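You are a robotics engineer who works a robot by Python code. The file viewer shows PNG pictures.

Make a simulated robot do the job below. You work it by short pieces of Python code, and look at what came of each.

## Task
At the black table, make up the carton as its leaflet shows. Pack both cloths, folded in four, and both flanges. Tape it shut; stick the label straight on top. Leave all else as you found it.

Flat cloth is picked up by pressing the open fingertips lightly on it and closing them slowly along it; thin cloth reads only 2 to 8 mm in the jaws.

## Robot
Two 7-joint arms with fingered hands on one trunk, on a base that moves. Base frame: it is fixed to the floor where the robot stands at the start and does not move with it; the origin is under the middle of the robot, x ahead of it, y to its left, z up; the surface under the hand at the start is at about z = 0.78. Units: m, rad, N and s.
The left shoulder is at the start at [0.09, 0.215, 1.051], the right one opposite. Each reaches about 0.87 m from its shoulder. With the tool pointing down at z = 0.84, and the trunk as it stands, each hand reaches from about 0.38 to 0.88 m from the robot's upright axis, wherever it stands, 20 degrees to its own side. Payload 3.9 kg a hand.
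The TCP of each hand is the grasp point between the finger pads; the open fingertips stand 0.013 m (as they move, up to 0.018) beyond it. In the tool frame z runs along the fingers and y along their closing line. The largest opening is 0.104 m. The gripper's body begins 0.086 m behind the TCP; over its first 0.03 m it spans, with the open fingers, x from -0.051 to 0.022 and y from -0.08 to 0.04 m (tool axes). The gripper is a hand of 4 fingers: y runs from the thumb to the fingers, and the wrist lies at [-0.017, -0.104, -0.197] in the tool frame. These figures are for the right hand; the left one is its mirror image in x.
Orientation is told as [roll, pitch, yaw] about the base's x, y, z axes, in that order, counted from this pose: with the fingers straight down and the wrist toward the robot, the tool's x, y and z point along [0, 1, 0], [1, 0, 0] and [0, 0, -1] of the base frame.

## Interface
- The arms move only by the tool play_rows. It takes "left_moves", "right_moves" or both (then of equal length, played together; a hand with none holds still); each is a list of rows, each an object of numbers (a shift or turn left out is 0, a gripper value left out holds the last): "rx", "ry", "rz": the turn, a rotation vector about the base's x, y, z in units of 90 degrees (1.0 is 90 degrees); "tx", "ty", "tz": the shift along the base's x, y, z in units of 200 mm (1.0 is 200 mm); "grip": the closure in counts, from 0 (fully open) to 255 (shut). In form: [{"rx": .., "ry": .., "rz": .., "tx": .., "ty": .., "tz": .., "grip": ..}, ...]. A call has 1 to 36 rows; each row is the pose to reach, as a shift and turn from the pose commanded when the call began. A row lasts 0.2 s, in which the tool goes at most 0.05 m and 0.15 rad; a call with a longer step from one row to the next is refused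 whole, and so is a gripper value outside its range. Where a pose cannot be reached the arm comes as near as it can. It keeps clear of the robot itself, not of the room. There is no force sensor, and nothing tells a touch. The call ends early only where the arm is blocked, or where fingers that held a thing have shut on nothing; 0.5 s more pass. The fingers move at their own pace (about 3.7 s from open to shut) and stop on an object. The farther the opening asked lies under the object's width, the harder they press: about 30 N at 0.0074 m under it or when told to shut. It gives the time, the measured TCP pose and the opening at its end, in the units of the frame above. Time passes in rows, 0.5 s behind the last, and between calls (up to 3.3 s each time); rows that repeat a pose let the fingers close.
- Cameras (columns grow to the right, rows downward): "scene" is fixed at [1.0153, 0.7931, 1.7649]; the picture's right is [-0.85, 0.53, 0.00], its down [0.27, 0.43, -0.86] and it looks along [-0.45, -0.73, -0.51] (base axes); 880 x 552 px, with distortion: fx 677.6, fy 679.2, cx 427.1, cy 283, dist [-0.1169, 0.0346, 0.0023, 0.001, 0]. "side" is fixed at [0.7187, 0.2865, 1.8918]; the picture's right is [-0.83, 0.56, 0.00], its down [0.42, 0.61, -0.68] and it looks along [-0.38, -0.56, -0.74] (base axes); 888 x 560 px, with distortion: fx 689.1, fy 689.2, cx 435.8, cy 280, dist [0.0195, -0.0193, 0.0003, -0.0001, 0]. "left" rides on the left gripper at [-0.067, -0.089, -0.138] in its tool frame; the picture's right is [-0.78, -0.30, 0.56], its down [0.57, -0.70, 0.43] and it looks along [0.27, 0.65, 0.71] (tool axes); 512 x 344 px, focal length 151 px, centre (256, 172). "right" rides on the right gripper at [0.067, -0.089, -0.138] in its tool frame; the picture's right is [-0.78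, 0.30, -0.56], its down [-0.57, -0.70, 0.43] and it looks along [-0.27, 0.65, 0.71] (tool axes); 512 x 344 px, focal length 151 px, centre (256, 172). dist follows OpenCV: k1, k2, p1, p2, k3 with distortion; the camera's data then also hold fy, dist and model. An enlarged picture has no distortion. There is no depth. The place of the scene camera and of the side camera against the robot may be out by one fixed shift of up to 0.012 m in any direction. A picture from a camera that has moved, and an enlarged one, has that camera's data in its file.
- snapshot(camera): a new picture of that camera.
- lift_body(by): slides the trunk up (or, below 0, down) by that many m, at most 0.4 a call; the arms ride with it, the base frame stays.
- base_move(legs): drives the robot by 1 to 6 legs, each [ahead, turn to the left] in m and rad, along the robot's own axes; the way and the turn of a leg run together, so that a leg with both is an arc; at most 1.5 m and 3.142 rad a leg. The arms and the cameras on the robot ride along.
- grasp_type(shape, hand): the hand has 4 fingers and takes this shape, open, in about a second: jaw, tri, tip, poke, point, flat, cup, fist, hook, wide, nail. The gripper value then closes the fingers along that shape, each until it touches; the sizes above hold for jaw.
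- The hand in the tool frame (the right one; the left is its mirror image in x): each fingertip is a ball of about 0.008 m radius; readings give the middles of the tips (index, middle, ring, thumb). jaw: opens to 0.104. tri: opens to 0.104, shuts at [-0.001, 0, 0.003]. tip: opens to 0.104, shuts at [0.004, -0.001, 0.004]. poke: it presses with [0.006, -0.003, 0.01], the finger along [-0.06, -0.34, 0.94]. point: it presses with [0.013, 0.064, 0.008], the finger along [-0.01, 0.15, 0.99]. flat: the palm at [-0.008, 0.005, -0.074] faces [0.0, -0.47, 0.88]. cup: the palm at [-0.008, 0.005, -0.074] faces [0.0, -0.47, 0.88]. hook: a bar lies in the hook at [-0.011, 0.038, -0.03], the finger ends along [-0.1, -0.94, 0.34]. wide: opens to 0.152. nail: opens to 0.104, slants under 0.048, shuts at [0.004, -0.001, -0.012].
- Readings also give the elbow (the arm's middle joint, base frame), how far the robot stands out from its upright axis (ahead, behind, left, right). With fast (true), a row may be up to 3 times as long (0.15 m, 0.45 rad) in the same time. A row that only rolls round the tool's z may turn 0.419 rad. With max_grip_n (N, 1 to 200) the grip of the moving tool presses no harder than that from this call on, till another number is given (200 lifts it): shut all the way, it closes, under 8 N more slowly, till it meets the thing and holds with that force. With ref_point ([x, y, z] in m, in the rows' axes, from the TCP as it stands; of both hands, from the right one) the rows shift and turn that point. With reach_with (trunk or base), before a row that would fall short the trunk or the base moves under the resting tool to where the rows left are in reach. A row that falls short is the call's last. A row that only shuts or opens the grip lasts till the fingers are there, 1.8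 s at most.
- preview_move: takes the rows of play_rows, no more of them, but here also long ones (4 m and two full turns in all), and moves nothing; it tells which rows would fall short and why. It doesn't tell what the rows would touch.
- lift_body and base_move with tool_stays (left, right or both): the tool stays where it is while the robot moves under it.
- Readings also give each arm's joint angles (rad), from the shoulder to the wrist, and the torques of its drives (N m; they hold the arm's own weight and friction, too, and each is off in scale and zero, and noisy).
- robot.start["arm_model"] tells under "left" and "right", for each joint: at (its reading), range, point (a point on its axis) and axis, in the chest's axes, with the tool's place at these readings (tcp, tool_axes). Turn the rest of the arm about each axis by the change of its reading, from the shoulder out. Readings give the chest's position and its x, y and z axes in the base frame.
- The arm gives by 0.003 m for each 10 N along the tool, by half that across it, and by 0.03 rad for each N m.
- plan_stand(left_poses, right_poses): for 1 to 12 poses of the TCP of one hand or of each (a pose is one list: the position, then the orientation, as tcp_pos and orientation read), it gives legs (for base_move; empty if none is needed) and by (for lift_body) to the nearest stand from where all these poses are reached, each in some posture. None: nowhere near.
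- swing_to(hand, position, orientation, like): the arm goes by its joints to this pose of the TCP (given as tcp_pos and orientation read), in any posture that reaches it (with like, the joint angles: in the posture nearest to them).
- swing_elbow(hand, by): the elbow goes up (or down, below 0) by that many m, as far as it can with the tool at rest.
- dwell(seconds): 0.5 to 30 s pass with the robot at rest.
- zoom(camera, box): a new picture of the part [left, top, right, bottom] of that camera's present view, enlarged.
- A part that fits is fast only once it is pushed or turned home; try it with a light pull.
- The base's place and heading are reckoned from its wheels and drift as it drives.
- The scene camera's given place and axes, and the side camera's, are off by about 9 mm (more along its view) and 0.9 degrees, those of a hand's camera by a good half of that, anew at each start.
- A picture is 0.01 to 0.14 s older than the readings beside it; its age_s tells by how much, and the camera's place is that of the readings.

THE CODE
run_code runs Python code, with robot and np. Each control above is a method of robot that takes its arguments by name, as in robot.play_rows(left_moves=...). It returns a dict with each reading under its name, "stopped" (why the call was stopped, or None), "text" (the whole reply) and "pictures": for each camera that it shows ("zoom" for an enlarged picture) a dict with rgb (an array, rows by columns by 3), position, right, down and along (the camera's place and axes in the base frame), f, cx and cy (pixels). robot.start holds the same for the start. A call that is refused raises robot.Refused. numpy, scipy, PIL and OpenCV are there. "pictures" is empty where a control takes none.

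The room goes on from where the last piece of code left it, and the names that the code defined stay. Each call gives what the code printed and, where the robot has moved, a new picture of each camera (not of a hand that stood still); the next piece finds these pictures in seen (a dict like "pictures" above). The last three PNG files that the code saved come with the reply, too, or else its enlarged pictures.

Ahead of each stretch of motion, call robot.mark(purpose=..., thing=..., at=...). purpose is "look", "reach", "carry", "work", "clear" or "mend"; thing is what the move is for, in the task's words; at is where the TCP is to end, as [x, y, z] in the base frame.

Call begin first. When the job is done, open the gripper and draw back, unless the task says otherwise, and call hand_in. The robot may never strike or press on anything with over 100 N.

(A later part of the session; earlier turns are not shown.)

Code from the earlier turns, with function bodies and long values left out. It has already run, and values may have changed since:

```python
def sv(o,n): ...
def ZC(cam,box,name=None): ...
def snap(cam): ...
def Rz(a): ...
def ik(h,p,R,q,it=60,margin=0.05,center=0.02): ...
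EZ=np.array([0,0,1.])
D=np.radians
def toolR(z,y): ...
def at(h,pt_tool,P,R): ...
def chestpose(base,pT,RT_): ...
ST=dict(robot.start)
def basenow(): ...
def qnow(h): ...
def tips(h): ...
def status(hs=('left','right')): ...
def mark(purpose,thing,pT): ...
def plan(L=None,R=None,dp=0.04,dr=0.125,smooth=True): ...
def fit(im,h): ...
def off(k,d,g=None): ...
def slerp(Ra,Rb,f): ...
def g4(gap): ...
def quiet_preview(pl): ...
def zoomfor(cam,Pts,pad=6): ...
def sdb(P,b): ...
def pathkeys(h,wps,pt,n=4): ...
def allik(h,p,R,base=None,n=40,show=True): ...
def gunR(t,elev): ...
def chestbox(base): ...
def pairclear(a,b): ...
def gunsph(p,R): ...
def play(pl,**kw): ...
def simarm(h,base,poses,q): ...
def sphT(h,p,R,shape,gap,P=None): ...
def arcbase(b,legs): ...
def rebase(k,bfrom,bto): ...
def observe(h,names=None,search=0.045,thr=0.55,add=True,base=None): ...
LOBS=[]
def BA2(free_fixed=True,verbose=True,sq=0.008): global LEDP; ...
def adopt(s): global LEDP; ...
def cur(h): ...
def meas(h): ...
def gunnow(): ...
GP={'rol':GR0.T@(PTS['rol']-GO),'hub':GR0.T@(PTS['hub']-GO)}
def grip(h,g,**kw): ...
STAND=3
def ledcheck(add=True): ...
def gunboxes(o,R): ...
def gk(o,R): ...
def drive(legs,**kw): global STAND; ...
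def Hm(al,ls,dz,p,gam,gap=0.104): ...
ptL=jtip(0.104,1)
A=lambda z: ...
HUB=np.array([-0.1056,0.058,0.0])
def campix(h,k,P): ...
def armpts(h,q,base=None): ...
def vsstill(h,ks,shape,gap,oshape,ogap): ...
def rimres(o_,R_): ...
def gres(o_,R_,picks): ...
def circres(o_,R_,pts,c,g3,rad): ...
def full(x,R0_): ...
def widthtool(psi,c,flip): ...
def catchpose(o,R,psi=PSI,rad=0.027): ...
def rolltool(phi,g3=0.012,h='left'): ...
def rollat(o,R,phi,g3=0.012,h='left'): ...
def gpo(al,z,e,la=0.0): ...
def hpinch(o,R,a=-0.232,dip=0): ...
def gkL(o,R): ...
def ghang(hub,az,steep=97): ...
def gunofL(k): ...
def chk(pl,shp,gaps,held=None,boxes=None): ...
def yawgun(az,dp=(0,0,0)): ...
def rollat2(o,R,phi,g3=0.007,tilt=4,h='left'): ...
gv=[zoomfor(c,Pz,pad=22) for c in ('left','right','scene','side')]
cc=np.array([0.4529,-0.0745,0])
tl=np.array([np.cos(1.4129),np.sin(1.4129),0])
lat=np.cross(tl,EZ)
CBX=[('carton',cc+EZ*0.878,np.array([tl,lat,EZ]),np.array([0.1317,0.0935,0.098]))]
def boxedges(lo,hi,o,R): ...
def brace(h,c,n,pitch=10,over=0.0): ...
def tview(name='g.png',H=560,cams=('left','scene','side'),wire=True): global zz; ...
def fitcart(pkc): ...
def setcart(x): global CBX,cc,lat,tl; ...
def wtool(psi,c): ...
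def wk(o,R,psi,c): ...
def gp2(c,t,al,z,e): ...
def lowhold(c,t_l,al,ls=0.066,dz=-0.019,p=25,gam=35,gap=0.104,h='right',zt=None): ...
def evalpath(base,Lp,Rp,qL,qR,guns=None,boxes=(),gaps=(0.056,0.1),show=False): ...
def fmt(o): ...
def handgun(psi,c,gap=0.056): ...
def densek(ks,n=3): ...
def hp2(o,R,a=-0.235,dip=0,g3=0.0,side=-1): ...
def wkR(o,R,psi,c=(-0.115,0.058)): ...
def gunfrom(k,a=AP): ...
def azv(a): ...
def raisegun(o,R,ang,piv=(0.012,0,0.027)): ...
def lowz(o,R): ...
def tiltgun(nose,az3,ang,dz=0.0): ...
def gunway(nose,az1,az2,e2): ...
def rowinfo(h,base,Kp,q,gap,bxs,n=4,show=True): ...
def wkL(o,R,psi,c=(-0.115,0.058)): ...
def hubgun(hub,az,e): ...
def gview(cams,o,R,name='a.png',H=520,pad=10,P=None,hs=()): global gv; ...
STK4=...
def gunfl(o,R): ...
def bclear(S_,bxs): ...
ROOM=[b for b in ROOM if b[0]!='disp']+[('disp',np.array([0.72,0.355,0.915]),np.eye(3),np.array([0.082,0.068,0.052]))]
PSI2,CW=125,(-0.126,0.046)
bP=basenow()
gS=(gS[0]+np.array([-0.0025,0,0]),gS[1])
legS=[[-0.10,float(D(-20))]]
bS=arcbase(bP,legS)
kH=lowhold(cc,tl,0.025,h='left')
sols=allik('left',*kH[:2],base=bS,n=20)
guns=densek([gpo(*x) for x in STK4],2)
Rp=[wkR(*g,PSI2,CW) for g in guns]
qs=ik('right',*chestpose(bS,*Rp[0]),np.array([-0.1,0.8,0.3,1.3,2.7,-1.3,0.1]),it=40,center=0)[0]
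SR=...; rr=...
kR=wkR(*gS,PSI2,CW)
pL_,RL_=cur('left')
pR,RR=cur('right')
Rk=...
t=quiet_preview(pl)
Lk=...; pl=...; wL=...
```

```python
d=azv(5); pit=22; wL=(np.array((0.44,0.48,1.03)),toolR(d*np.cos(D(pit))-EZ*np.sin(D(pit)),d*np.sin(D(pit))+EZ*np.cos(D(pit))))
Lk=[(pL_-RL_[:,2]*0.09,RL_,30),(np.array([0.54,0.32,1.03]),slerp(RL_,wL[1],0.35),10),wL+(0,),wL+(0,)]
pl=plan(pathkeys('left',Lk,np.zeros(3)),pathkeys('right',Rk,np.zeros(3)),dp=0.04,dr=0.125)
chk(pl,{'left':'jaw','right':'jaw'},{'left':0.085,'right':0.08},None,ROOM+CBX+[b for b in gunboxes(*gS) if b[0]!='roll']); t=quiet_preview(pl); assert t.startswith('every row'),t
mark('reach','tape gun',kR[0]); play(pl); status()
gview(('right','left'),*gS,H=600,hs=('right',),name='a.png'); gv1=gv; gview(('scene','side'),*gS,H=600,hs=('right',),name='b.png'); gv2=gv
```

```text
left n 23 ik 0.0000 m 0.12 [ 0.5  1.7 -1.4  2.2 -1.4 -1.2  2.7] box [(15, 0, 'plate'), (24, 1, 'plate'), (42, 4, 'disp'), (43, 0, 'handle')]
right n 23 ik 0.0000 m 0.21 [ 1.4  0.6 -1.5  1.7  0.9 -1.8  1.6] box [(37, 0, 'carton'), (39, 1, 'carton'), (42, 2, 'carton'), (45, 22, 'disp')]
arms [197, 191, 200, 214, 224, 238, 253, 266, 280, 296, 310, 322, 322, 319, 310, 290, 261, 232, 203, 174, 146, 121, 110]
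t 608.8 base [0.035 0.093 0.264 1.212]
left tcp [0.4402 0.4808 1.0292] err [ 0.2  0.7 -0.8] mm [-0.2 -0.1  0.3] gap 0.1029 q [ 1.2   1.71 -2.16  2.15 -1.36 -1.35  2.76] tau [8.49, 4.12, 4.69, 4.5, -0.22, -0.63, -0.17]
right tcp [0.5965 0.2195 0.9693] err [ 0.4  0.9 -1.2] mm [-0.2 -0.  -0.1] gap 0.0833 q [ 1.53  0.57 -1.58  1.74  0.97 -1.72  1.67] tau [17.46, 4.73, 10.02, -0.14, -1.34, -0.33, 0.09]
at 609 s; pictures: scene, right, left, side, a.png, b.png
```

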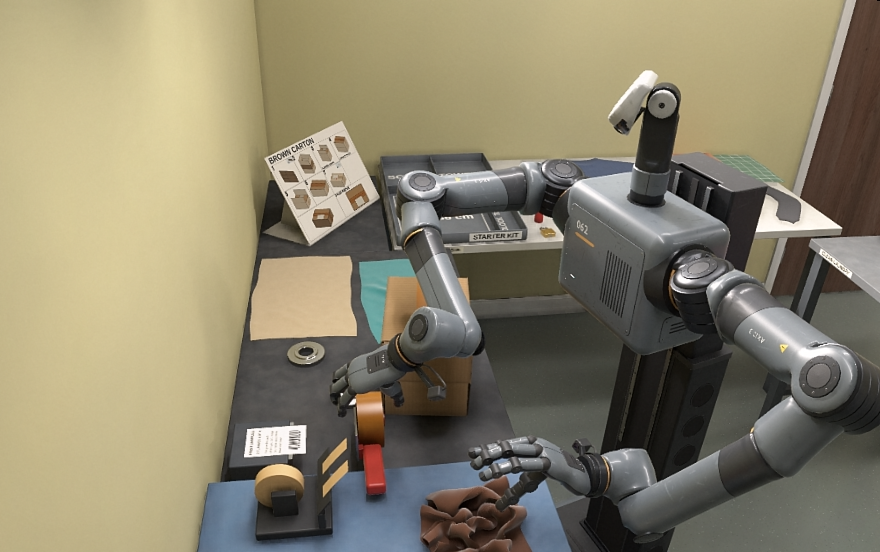

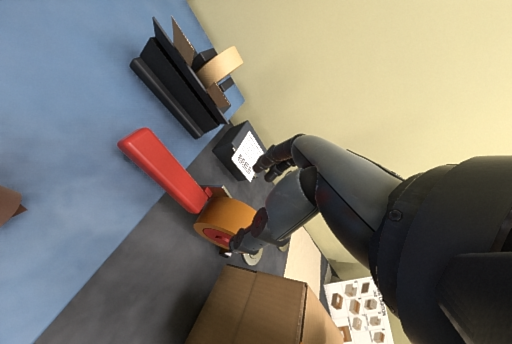

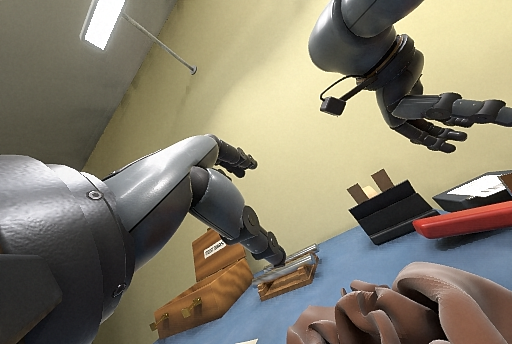

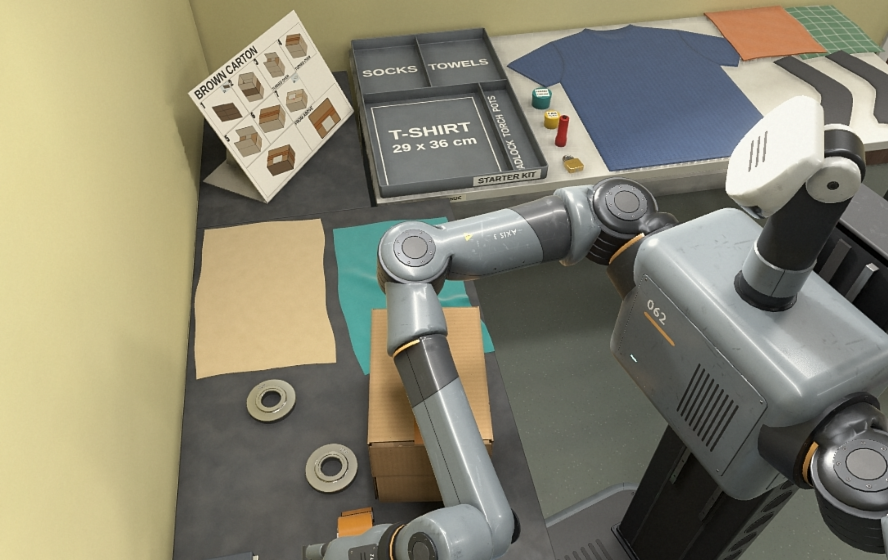

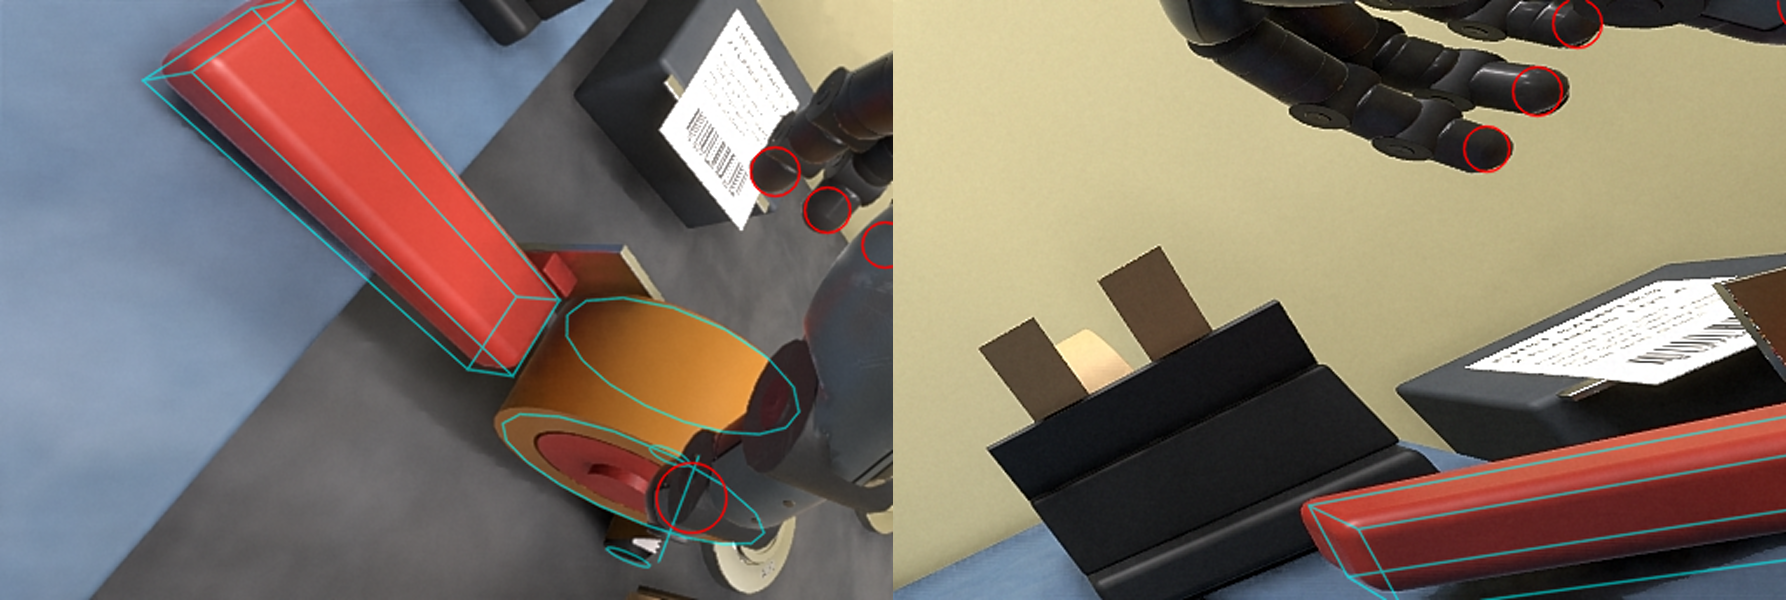

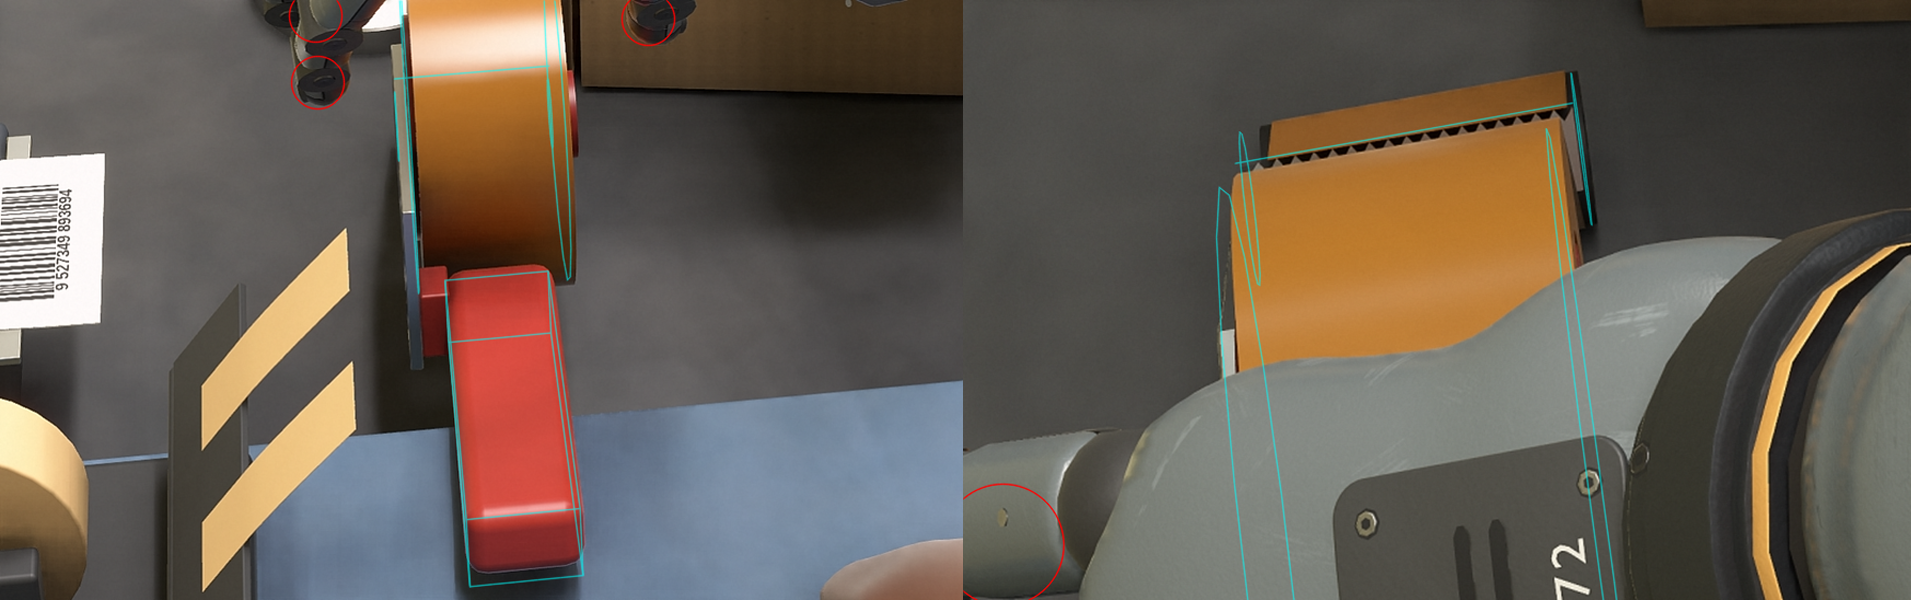

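```python
gS=(np.array([gS[0][0]-0.001,gS[0][1],0.7925]),gunR(azv(90),14.3)); CW=(-0.129,0.046)
kR=off(wkR(*gS,PSI2,CW),-gS[1][:,2]*0.001)
pl=plan(None,[off(kR,-kR[1][:,2]*0.06,g4(0.084)),kR+(g4(0.074),)],dp=0.03); chk(pl,{'left':'jaw','right':'jaw'},{'left':0.1,'right':0.078},None,ROOM+CBX+[b for b in gunboxes(*gS) if b[0]!='roll']); t=quiet_preview(pl); assert t.startswith('every row'),t
play(pl); status(('right',)); print(np.round((tips('right')-gS[0])@gS[1],4))
Ph=np.array([gS[0]+gS[1]@HUB+d for d in np.vstack([np.eye(3)*0.06,-np.eye(3)*0.06])])
gview(('right','scene'),*gS,H=600,hs=('right',),name='a.png',P=Ph)
```

```text
right n 5 ik 0.0000 m 0.32 [ 1.4  0.6 -1.8  1.8  0.8 -1.5  1.8] box [(8, 4, 'plate'), (10, 2, 'plate'), (10, 3, 'plate'), (17, 1, 'plate')]
arms [114, 127, 143, 161, 168]
t 610.8 base [0.035 0.093 0.264 1.208]
right tcp [0.597  0.1812 0.8676] err [ 1.2  1.  -1.3] mm [-0.  -0.3 -0.2] gap 0.0731 q [ 1.4   0.6  -1.74  1.75  0.82 -1.57  1.78] tau [16.89, 3.4, 9.17, 0.01, -1.25, -0.38, 0.02]
[[-0.1367  0.0348 -0.0479]
 [-0.1182  0.048  -0.048 ]
 [-0.1023  0.0646 -0.0478]
 [-0.1273  0.0416  0.0432]]
at 611 s; pictures: scene, right, side, a.png
```

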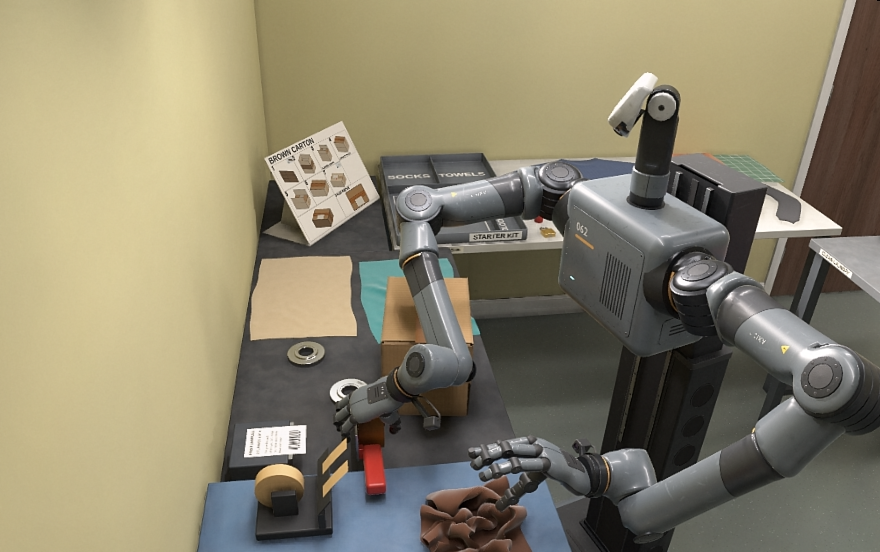

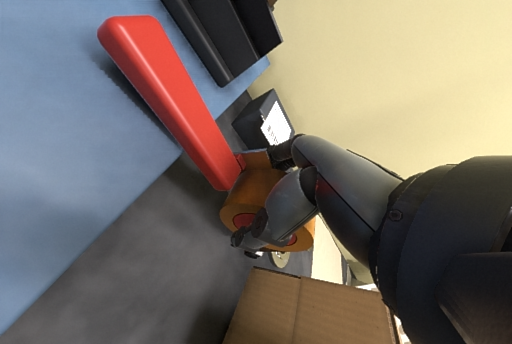

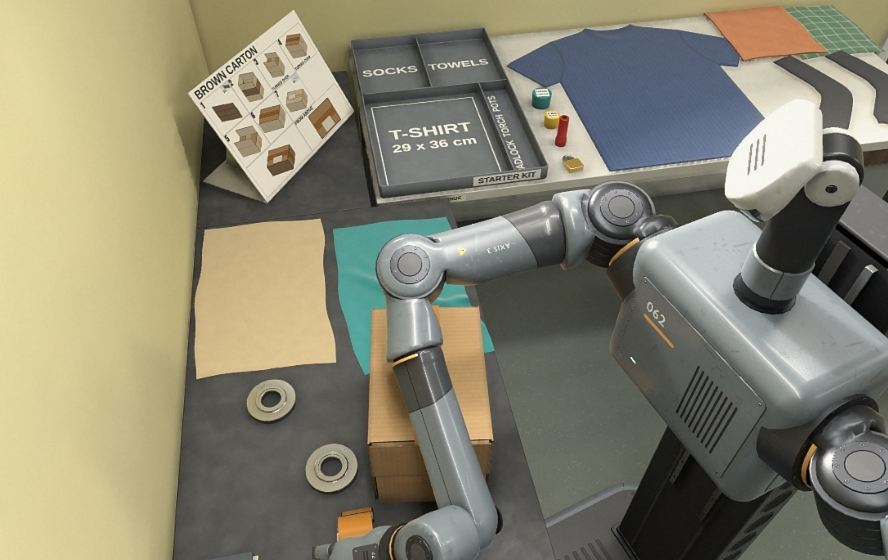

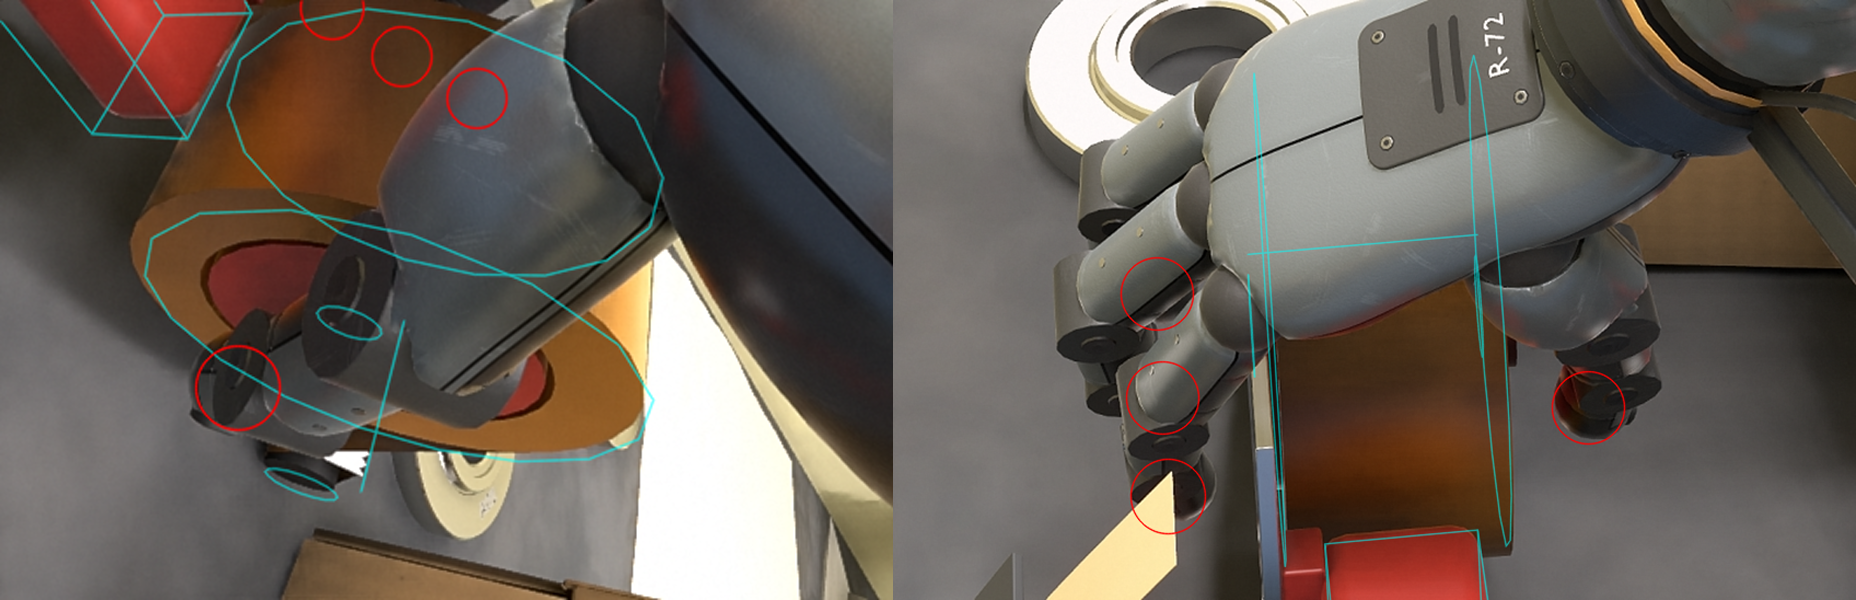

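```python
grip('right',175); print('gap',ST['right_finger_gap'],np.round((tips('right')-gS[0])@gS[1],4))
assert 0.038<ST['right_finger_gap']<0.062
pR,RR=meas('right'); GINT=(RR.T@(gS[0]-pR),RR.T@gS[1]); bP=basenow(); bS=arcbase(bP,legS)
gM=gpo(0.05,1.03,66); gMb=rebase(gM,bS,bP); print(np.round(gMb[0],3))
ks=[gk(gS[0]+EZ*0.03,gunR(azv(90),19)),gk(gS[0]+np.array([0.01,0.01,0.13]),gunR(azv(93),36)),gk(gS[0]+np.array([0.0,0.03,0.215]),gunR(azv(97),54)),gk(*gMb)]
pl=plan(None,pathkeys('right',ks,np.zeros(3)),dp=0.035); chk(pl,{'left':'jaw','right':'jaw'},{'left':0.1,'right':0.05},'right',ROOM[1:]+CBX); t=quiet_preview(pl); print(t[:30])
```

```text
gap 0.0434 [[-0.1353  0.0357 -0.0335]
 [-0.118   0.0475 -0.0349]
 [-0.1029  0.0628 -0.0341]
 [-0.128   0.0412  0.0306]]
[0.561 0.169 1.03 ]
right n 12 ik 0.0000 m 0.15 [ 1.4  1.4 -1.1  2.4  1.2 -1.   1.7] box [(66, 0, 'disp'), (75, 0, 'blue'), (76, 1, 'disp'), (81, 0, 'label')]
arms [170, 171, 185, 203, 225, 252, 282, 314, 336, 332, 310, 296]
gun-other [210, 206, 193, 185, 186, 196, 216, 243, 275, 294, 276, 263]
gun-box [(10, 0, 'blue'), (15, 0, 'carton'), (16, 1, 'carton')]
every row is in reach
right fi
at 612 s; pictures: scene, right, side
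```

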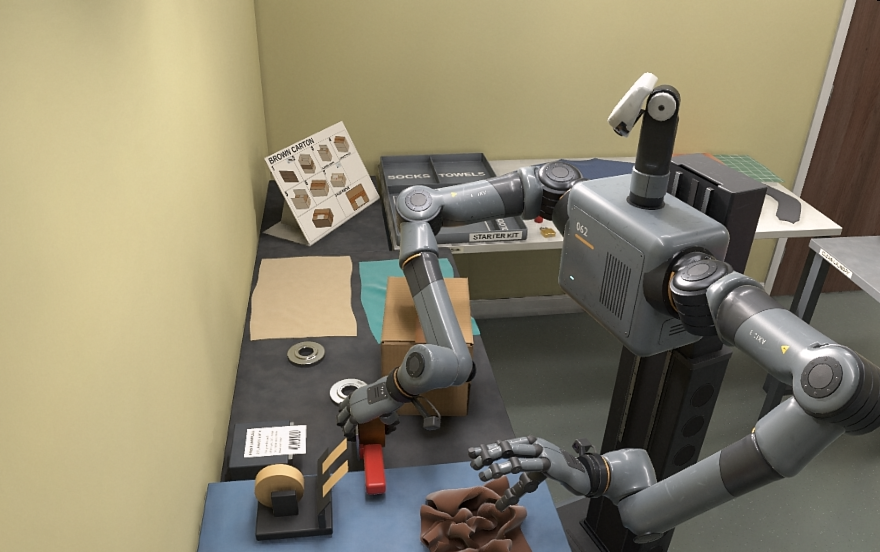

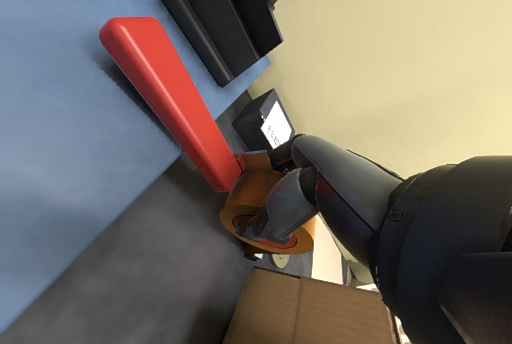

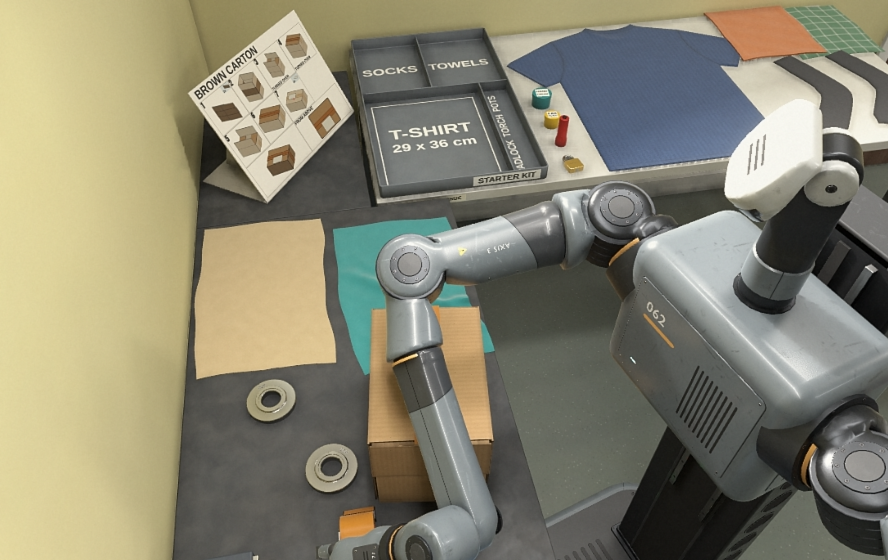

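```python
assert t.startswith('every row'); z0=snap('right'); mark('carry','tape gun',ks[-1][0]); play(pl); status(('right',))
gview(('right','left'),*gunnow(),H=600,hs=('right',),name='a.png'); gv1=gv; gview(('scene','side'),*gunnow(),H=600,hs=('right',),name='b.png'); gv2=gv
```

```text
t 615.2 base [0.036 0.093 0.264 1.211]
right tcp [0.5636 0.1829 1.1646] err [ 1.5  0.8 -1.6] mm [ 0.2  0.1 -0. ] gap 0.0416 q [ 1.45  1.44 -1.17  2.35  1.21 -0.95  1.72] tau [14.52, 4.53, 11.72, -2.29, -1.71, 0.99, 0.12]
at 615 s; pictures: scene, right, side, a.png, b.png
```

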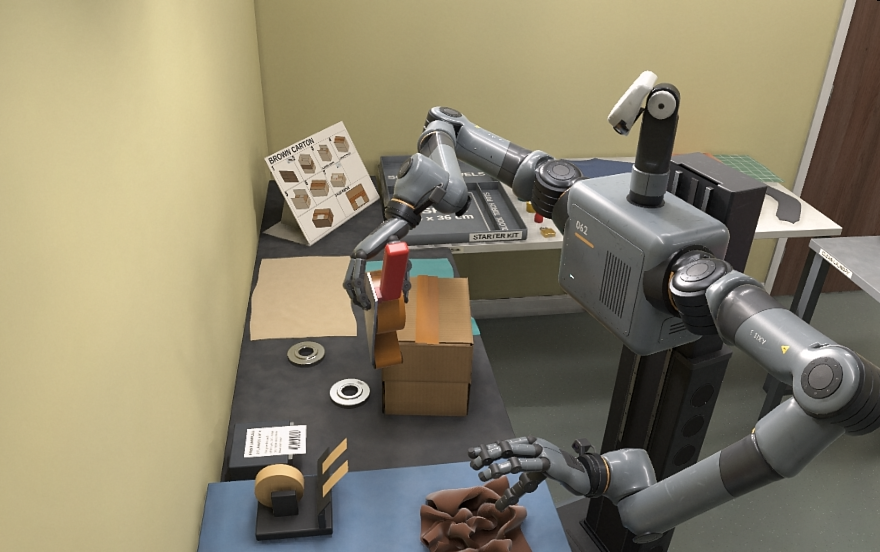

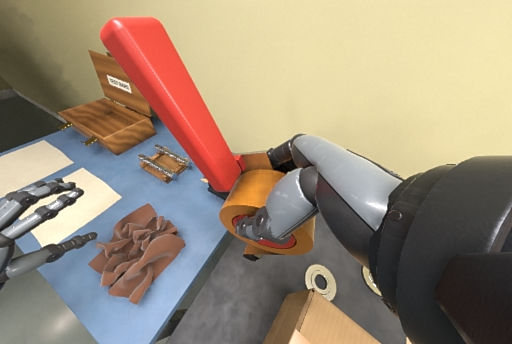

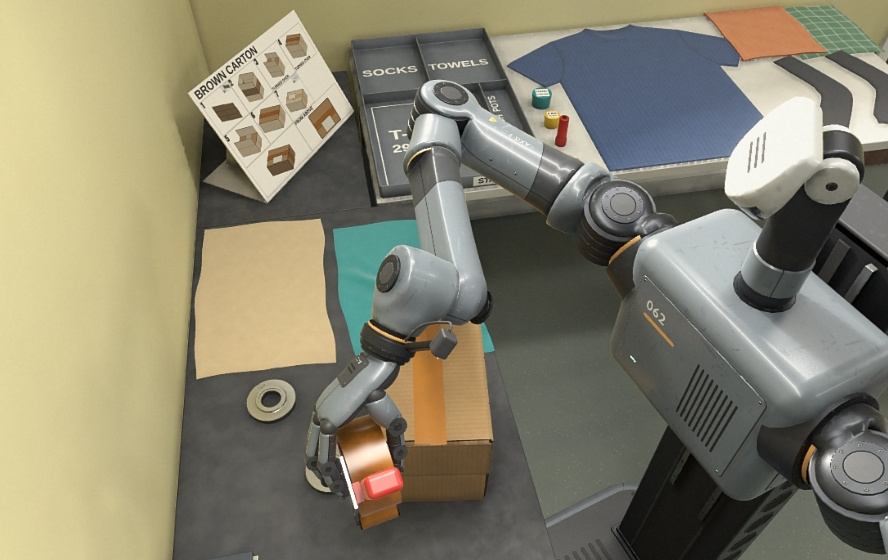

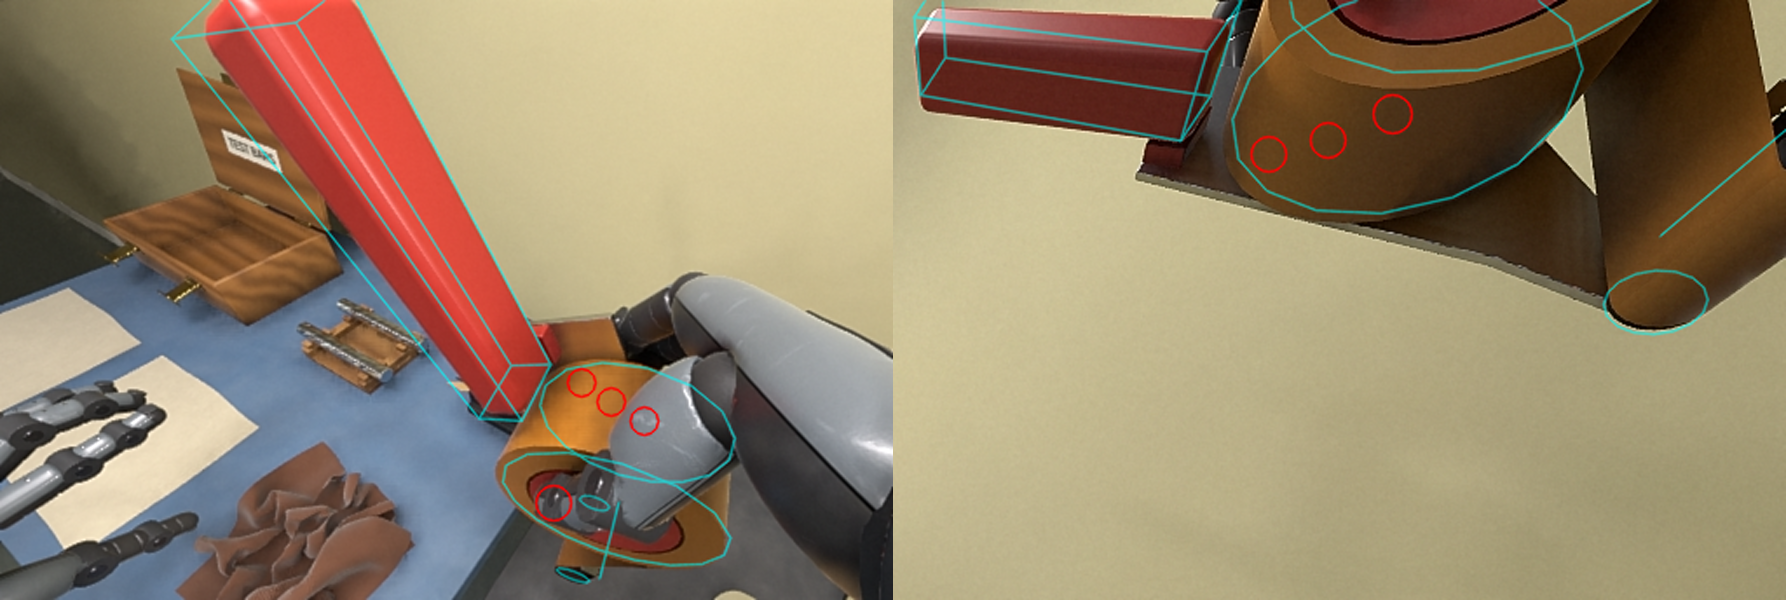

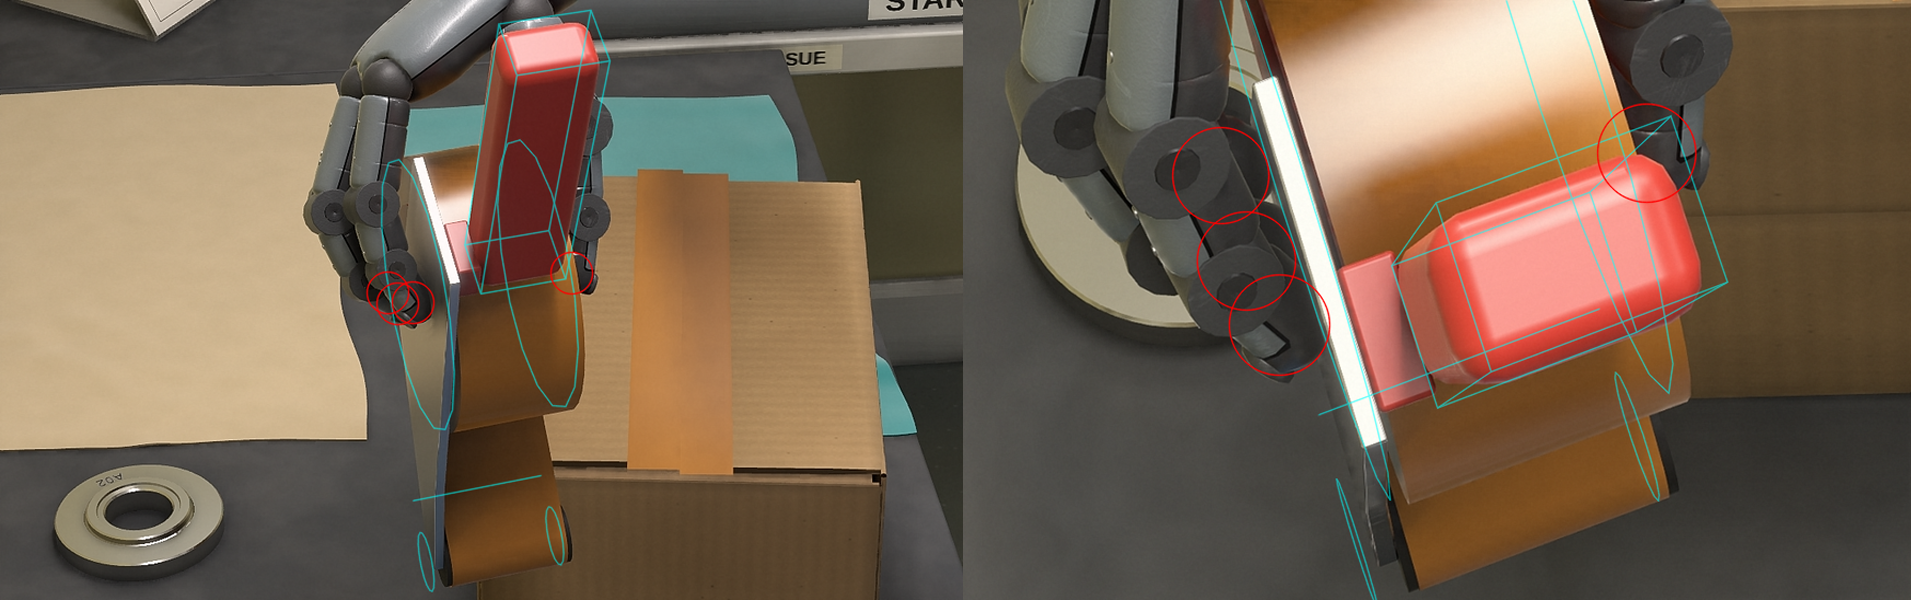

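```python
zb=ZC('right',[90,5,330,270])
drive(legS); status()
observe('right'); observe('left'); ledcheck()
za=ZC('right',[90,5,330,270])
sv(np.hstack([fit(A(zb),600),fit(A(za),600)]),'c.png')
gview(('right','left'),*gunnow(),H=600,hs=('right',),name='a.png'); gv1=gv; gview(('scene','side'),*gunnow(),H=600,hs=('right',),name='b.png'); gv2=gv
```

```text
base [-0.064  0.084 -0.088  1.211]
t 617.2 base [-0.064  0.084 -0.088  1.211]
left tcp [0.4505 0.307  1.0286] err [0. 0. 0.] mm [0. 0. 0.] gap 0.1029 q [ 1.15  1.73 -2.1   2.15 -1.38 -1.33  2.77] tau [8.4, 4.64, 4.55, 4.03, -0.18, -0.58, -0.22]
right tcp [ 0.4629 -0.015   1.1643] err [0. 0. 0.] mm [0. 0. 0.] gap 0.0416 q [ 1.45  1.44 -1.17  2.35  1.21 -0.95  1.72] tau [14.79, 4.15, 11.7, -2.59, -1.69, 0.94, 0.09]
right lab 0.12 (-23,5) x
left lab 0.84 (5,-3)
led ['scene [2.3 1. ] size 14x31', 'side [7.3 0.6] size 46x54']
at 617 s; pictures: scene, right, left, side, c.png, a.png, b.png
```

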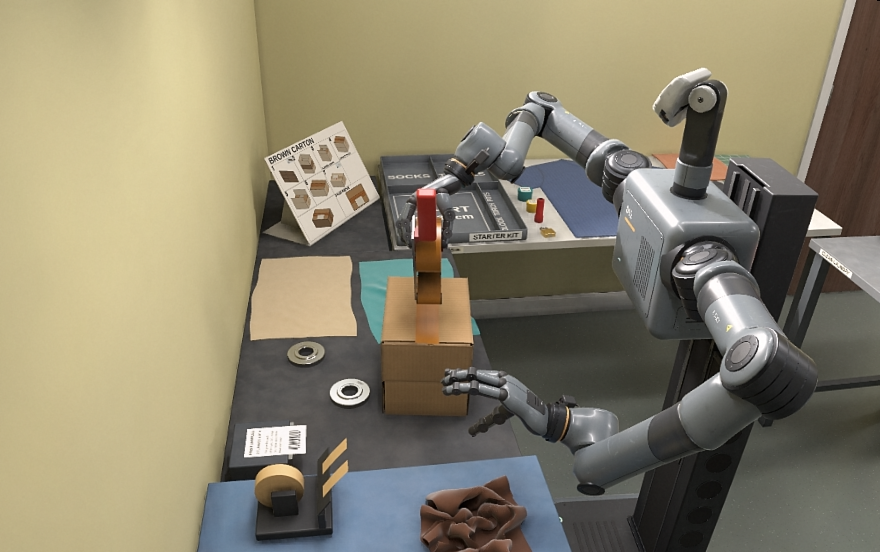

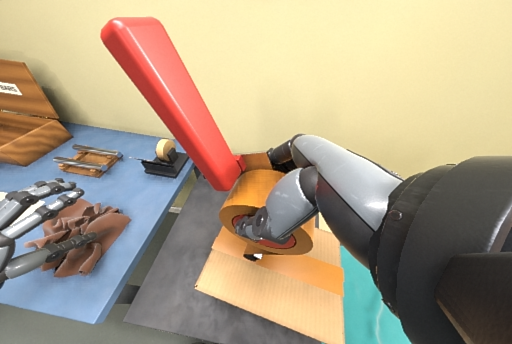

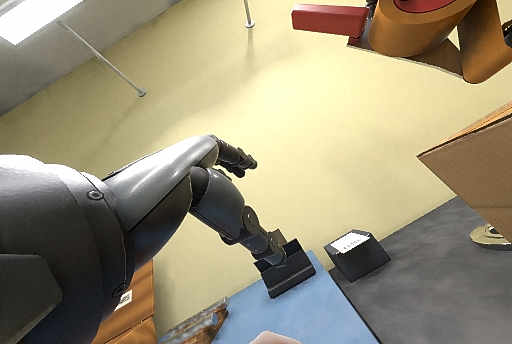

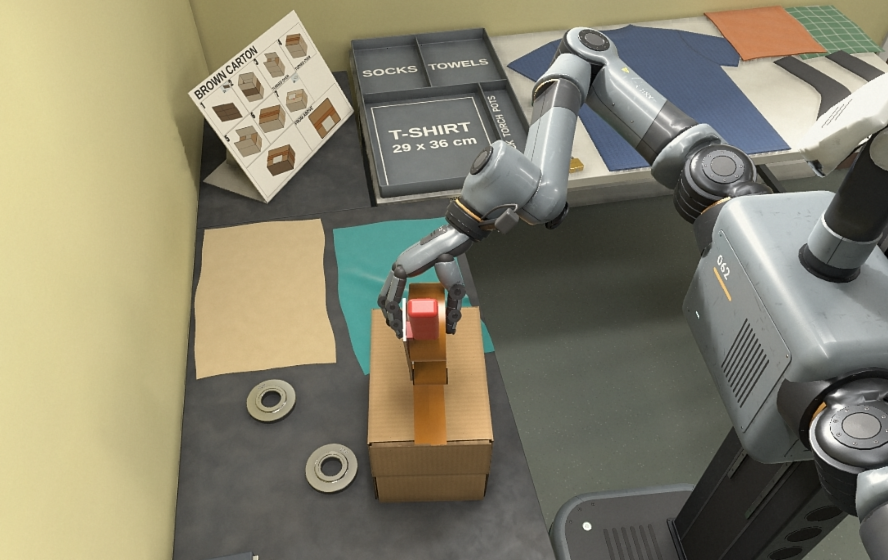

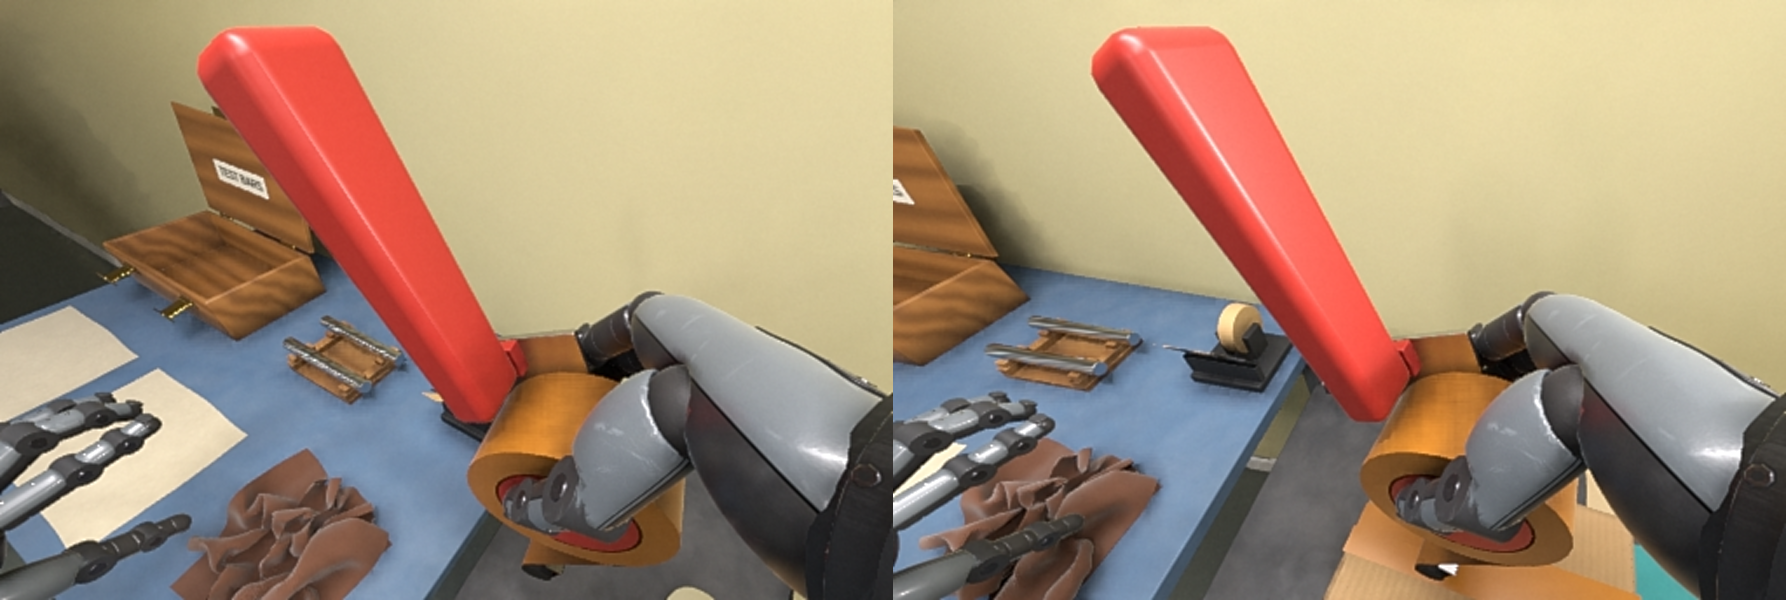

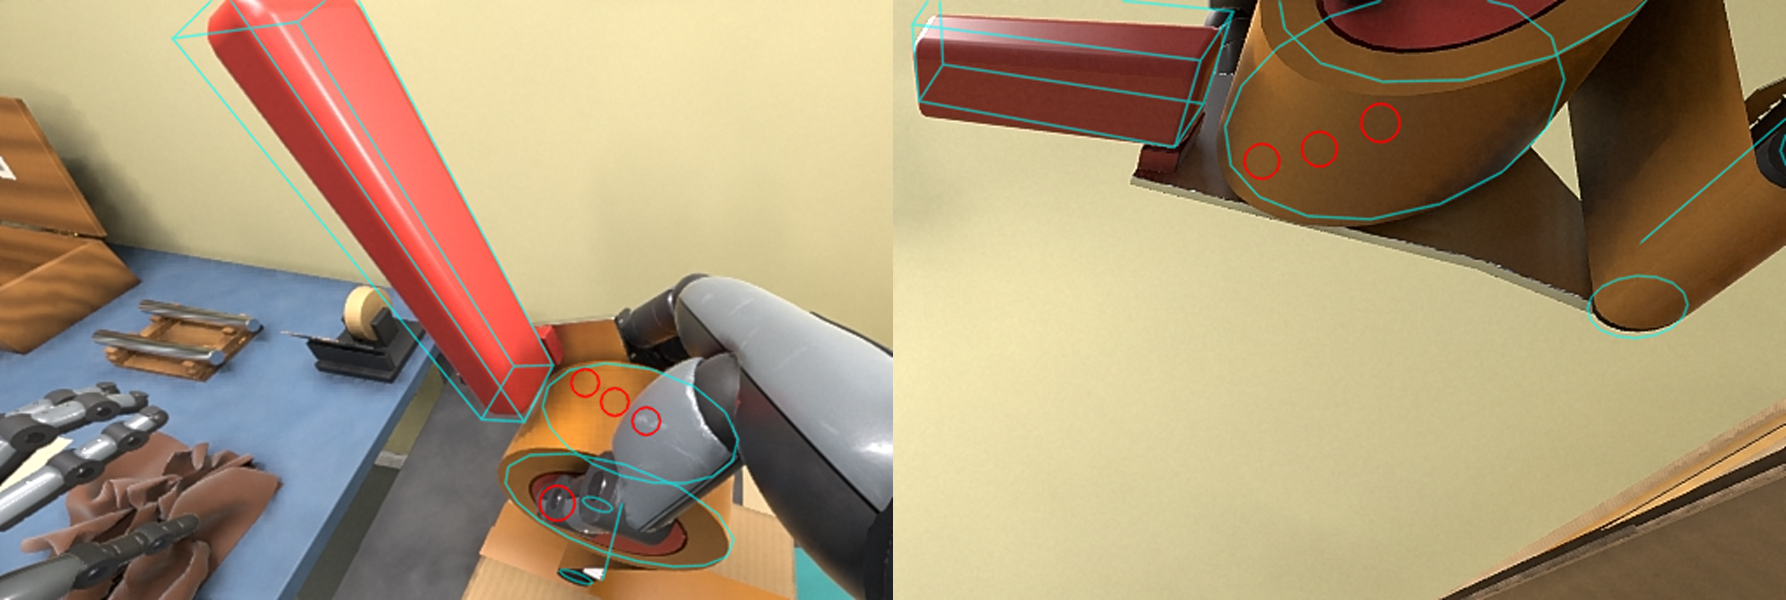

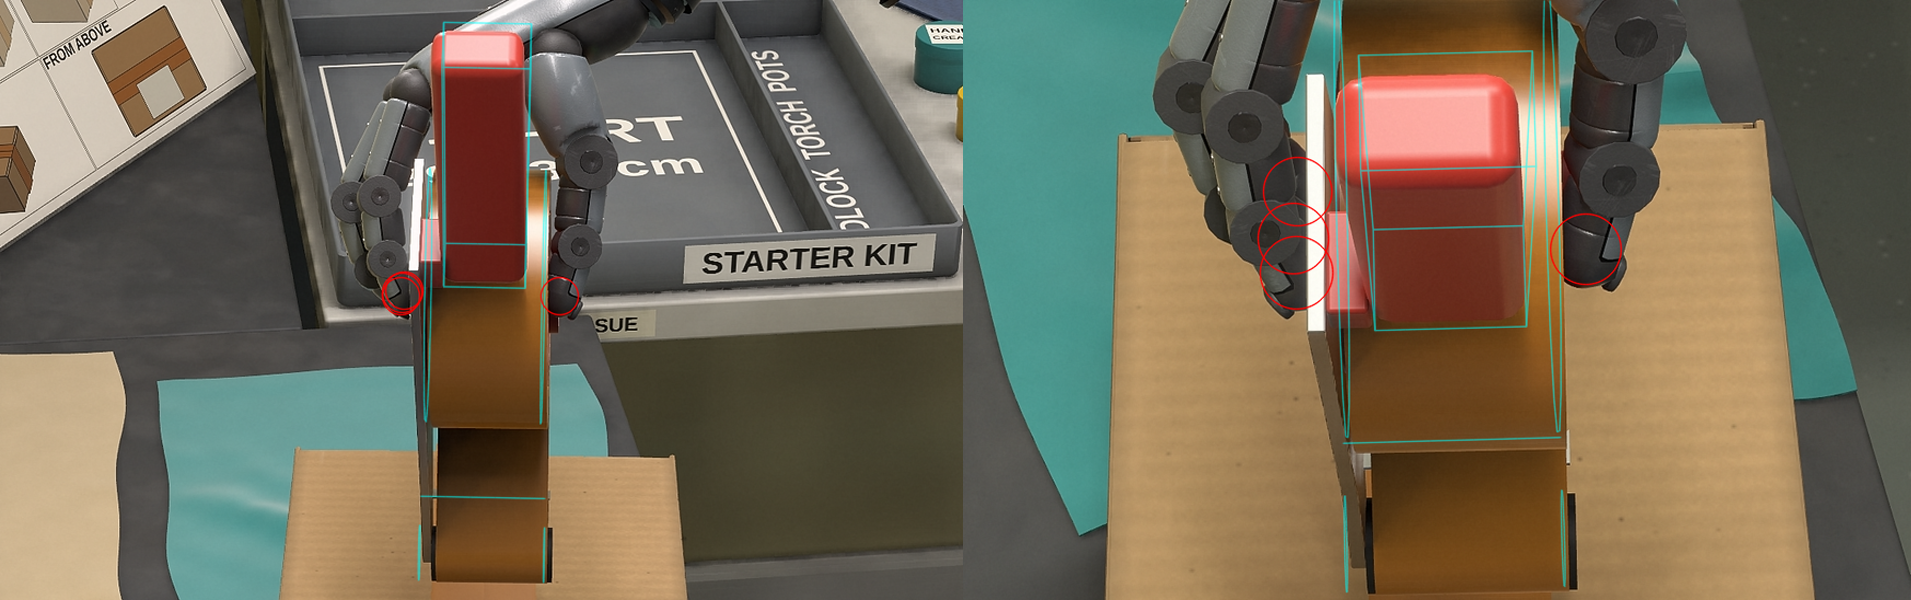

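```python
LOBS[:]=[o_ for o_ in LOBS if not (o_['stand']==STAND and o_['c']=='scene')]
adopt(BA2(verbose=False)); status()
o,R=gunnow(); Pg=np.array([o+R@GP[k] for k in GP])
gv1=[zoomfor(c,Pg,pad=22) for c in ('right','left')]; gv2=[zoomfor(c,Pg,pad=12) for c in ('scene','side')]
sv(np.hstack([fit(A(z),640) for z in gv1]),'a.png'); sv(np.hstack([fit(A(z),610) for z in gv2]),'b.png')
```

```text
cost 26.9 n 552 table 0.7804 led [ 0.1475 -0.1202  0.2517]
DQ deg {'left': array([-0.02,  0.04,  0.09,  0.31, -0.09,  0.73,  0.15]), 'right': array([-0.11, -0.15,  0.07,  0.5 ,  0.01,  0.01,  0.11])}
t 617.2 base [-0.058  0.084 -0.087  1.211]
left tcp [0.4559 0.3075 1.028 ] err [0. 0. 0.] mm [0. 0. 0.] gap 0.1029 q [ 1.15  1.73 -2.1   2.15 -1.38 -1.33  2.77] tau [8.4, 4.64, 4.55, 4.03, -0.18, -0.58, -0.22]
right tcp [ 0.4688 -0.0146  1.1645] err [0. 0. 0.] mm [0. 0. 0.] gap 0.0416 q [ 1.45  1.44 -1.17  2.35  1.21 -0.95  1.72] tau [14.79, 4.15, 11.7, -2.59, -1.69, 0.94, 0.09]
at 617 s; pictures: a.png, b.png
```

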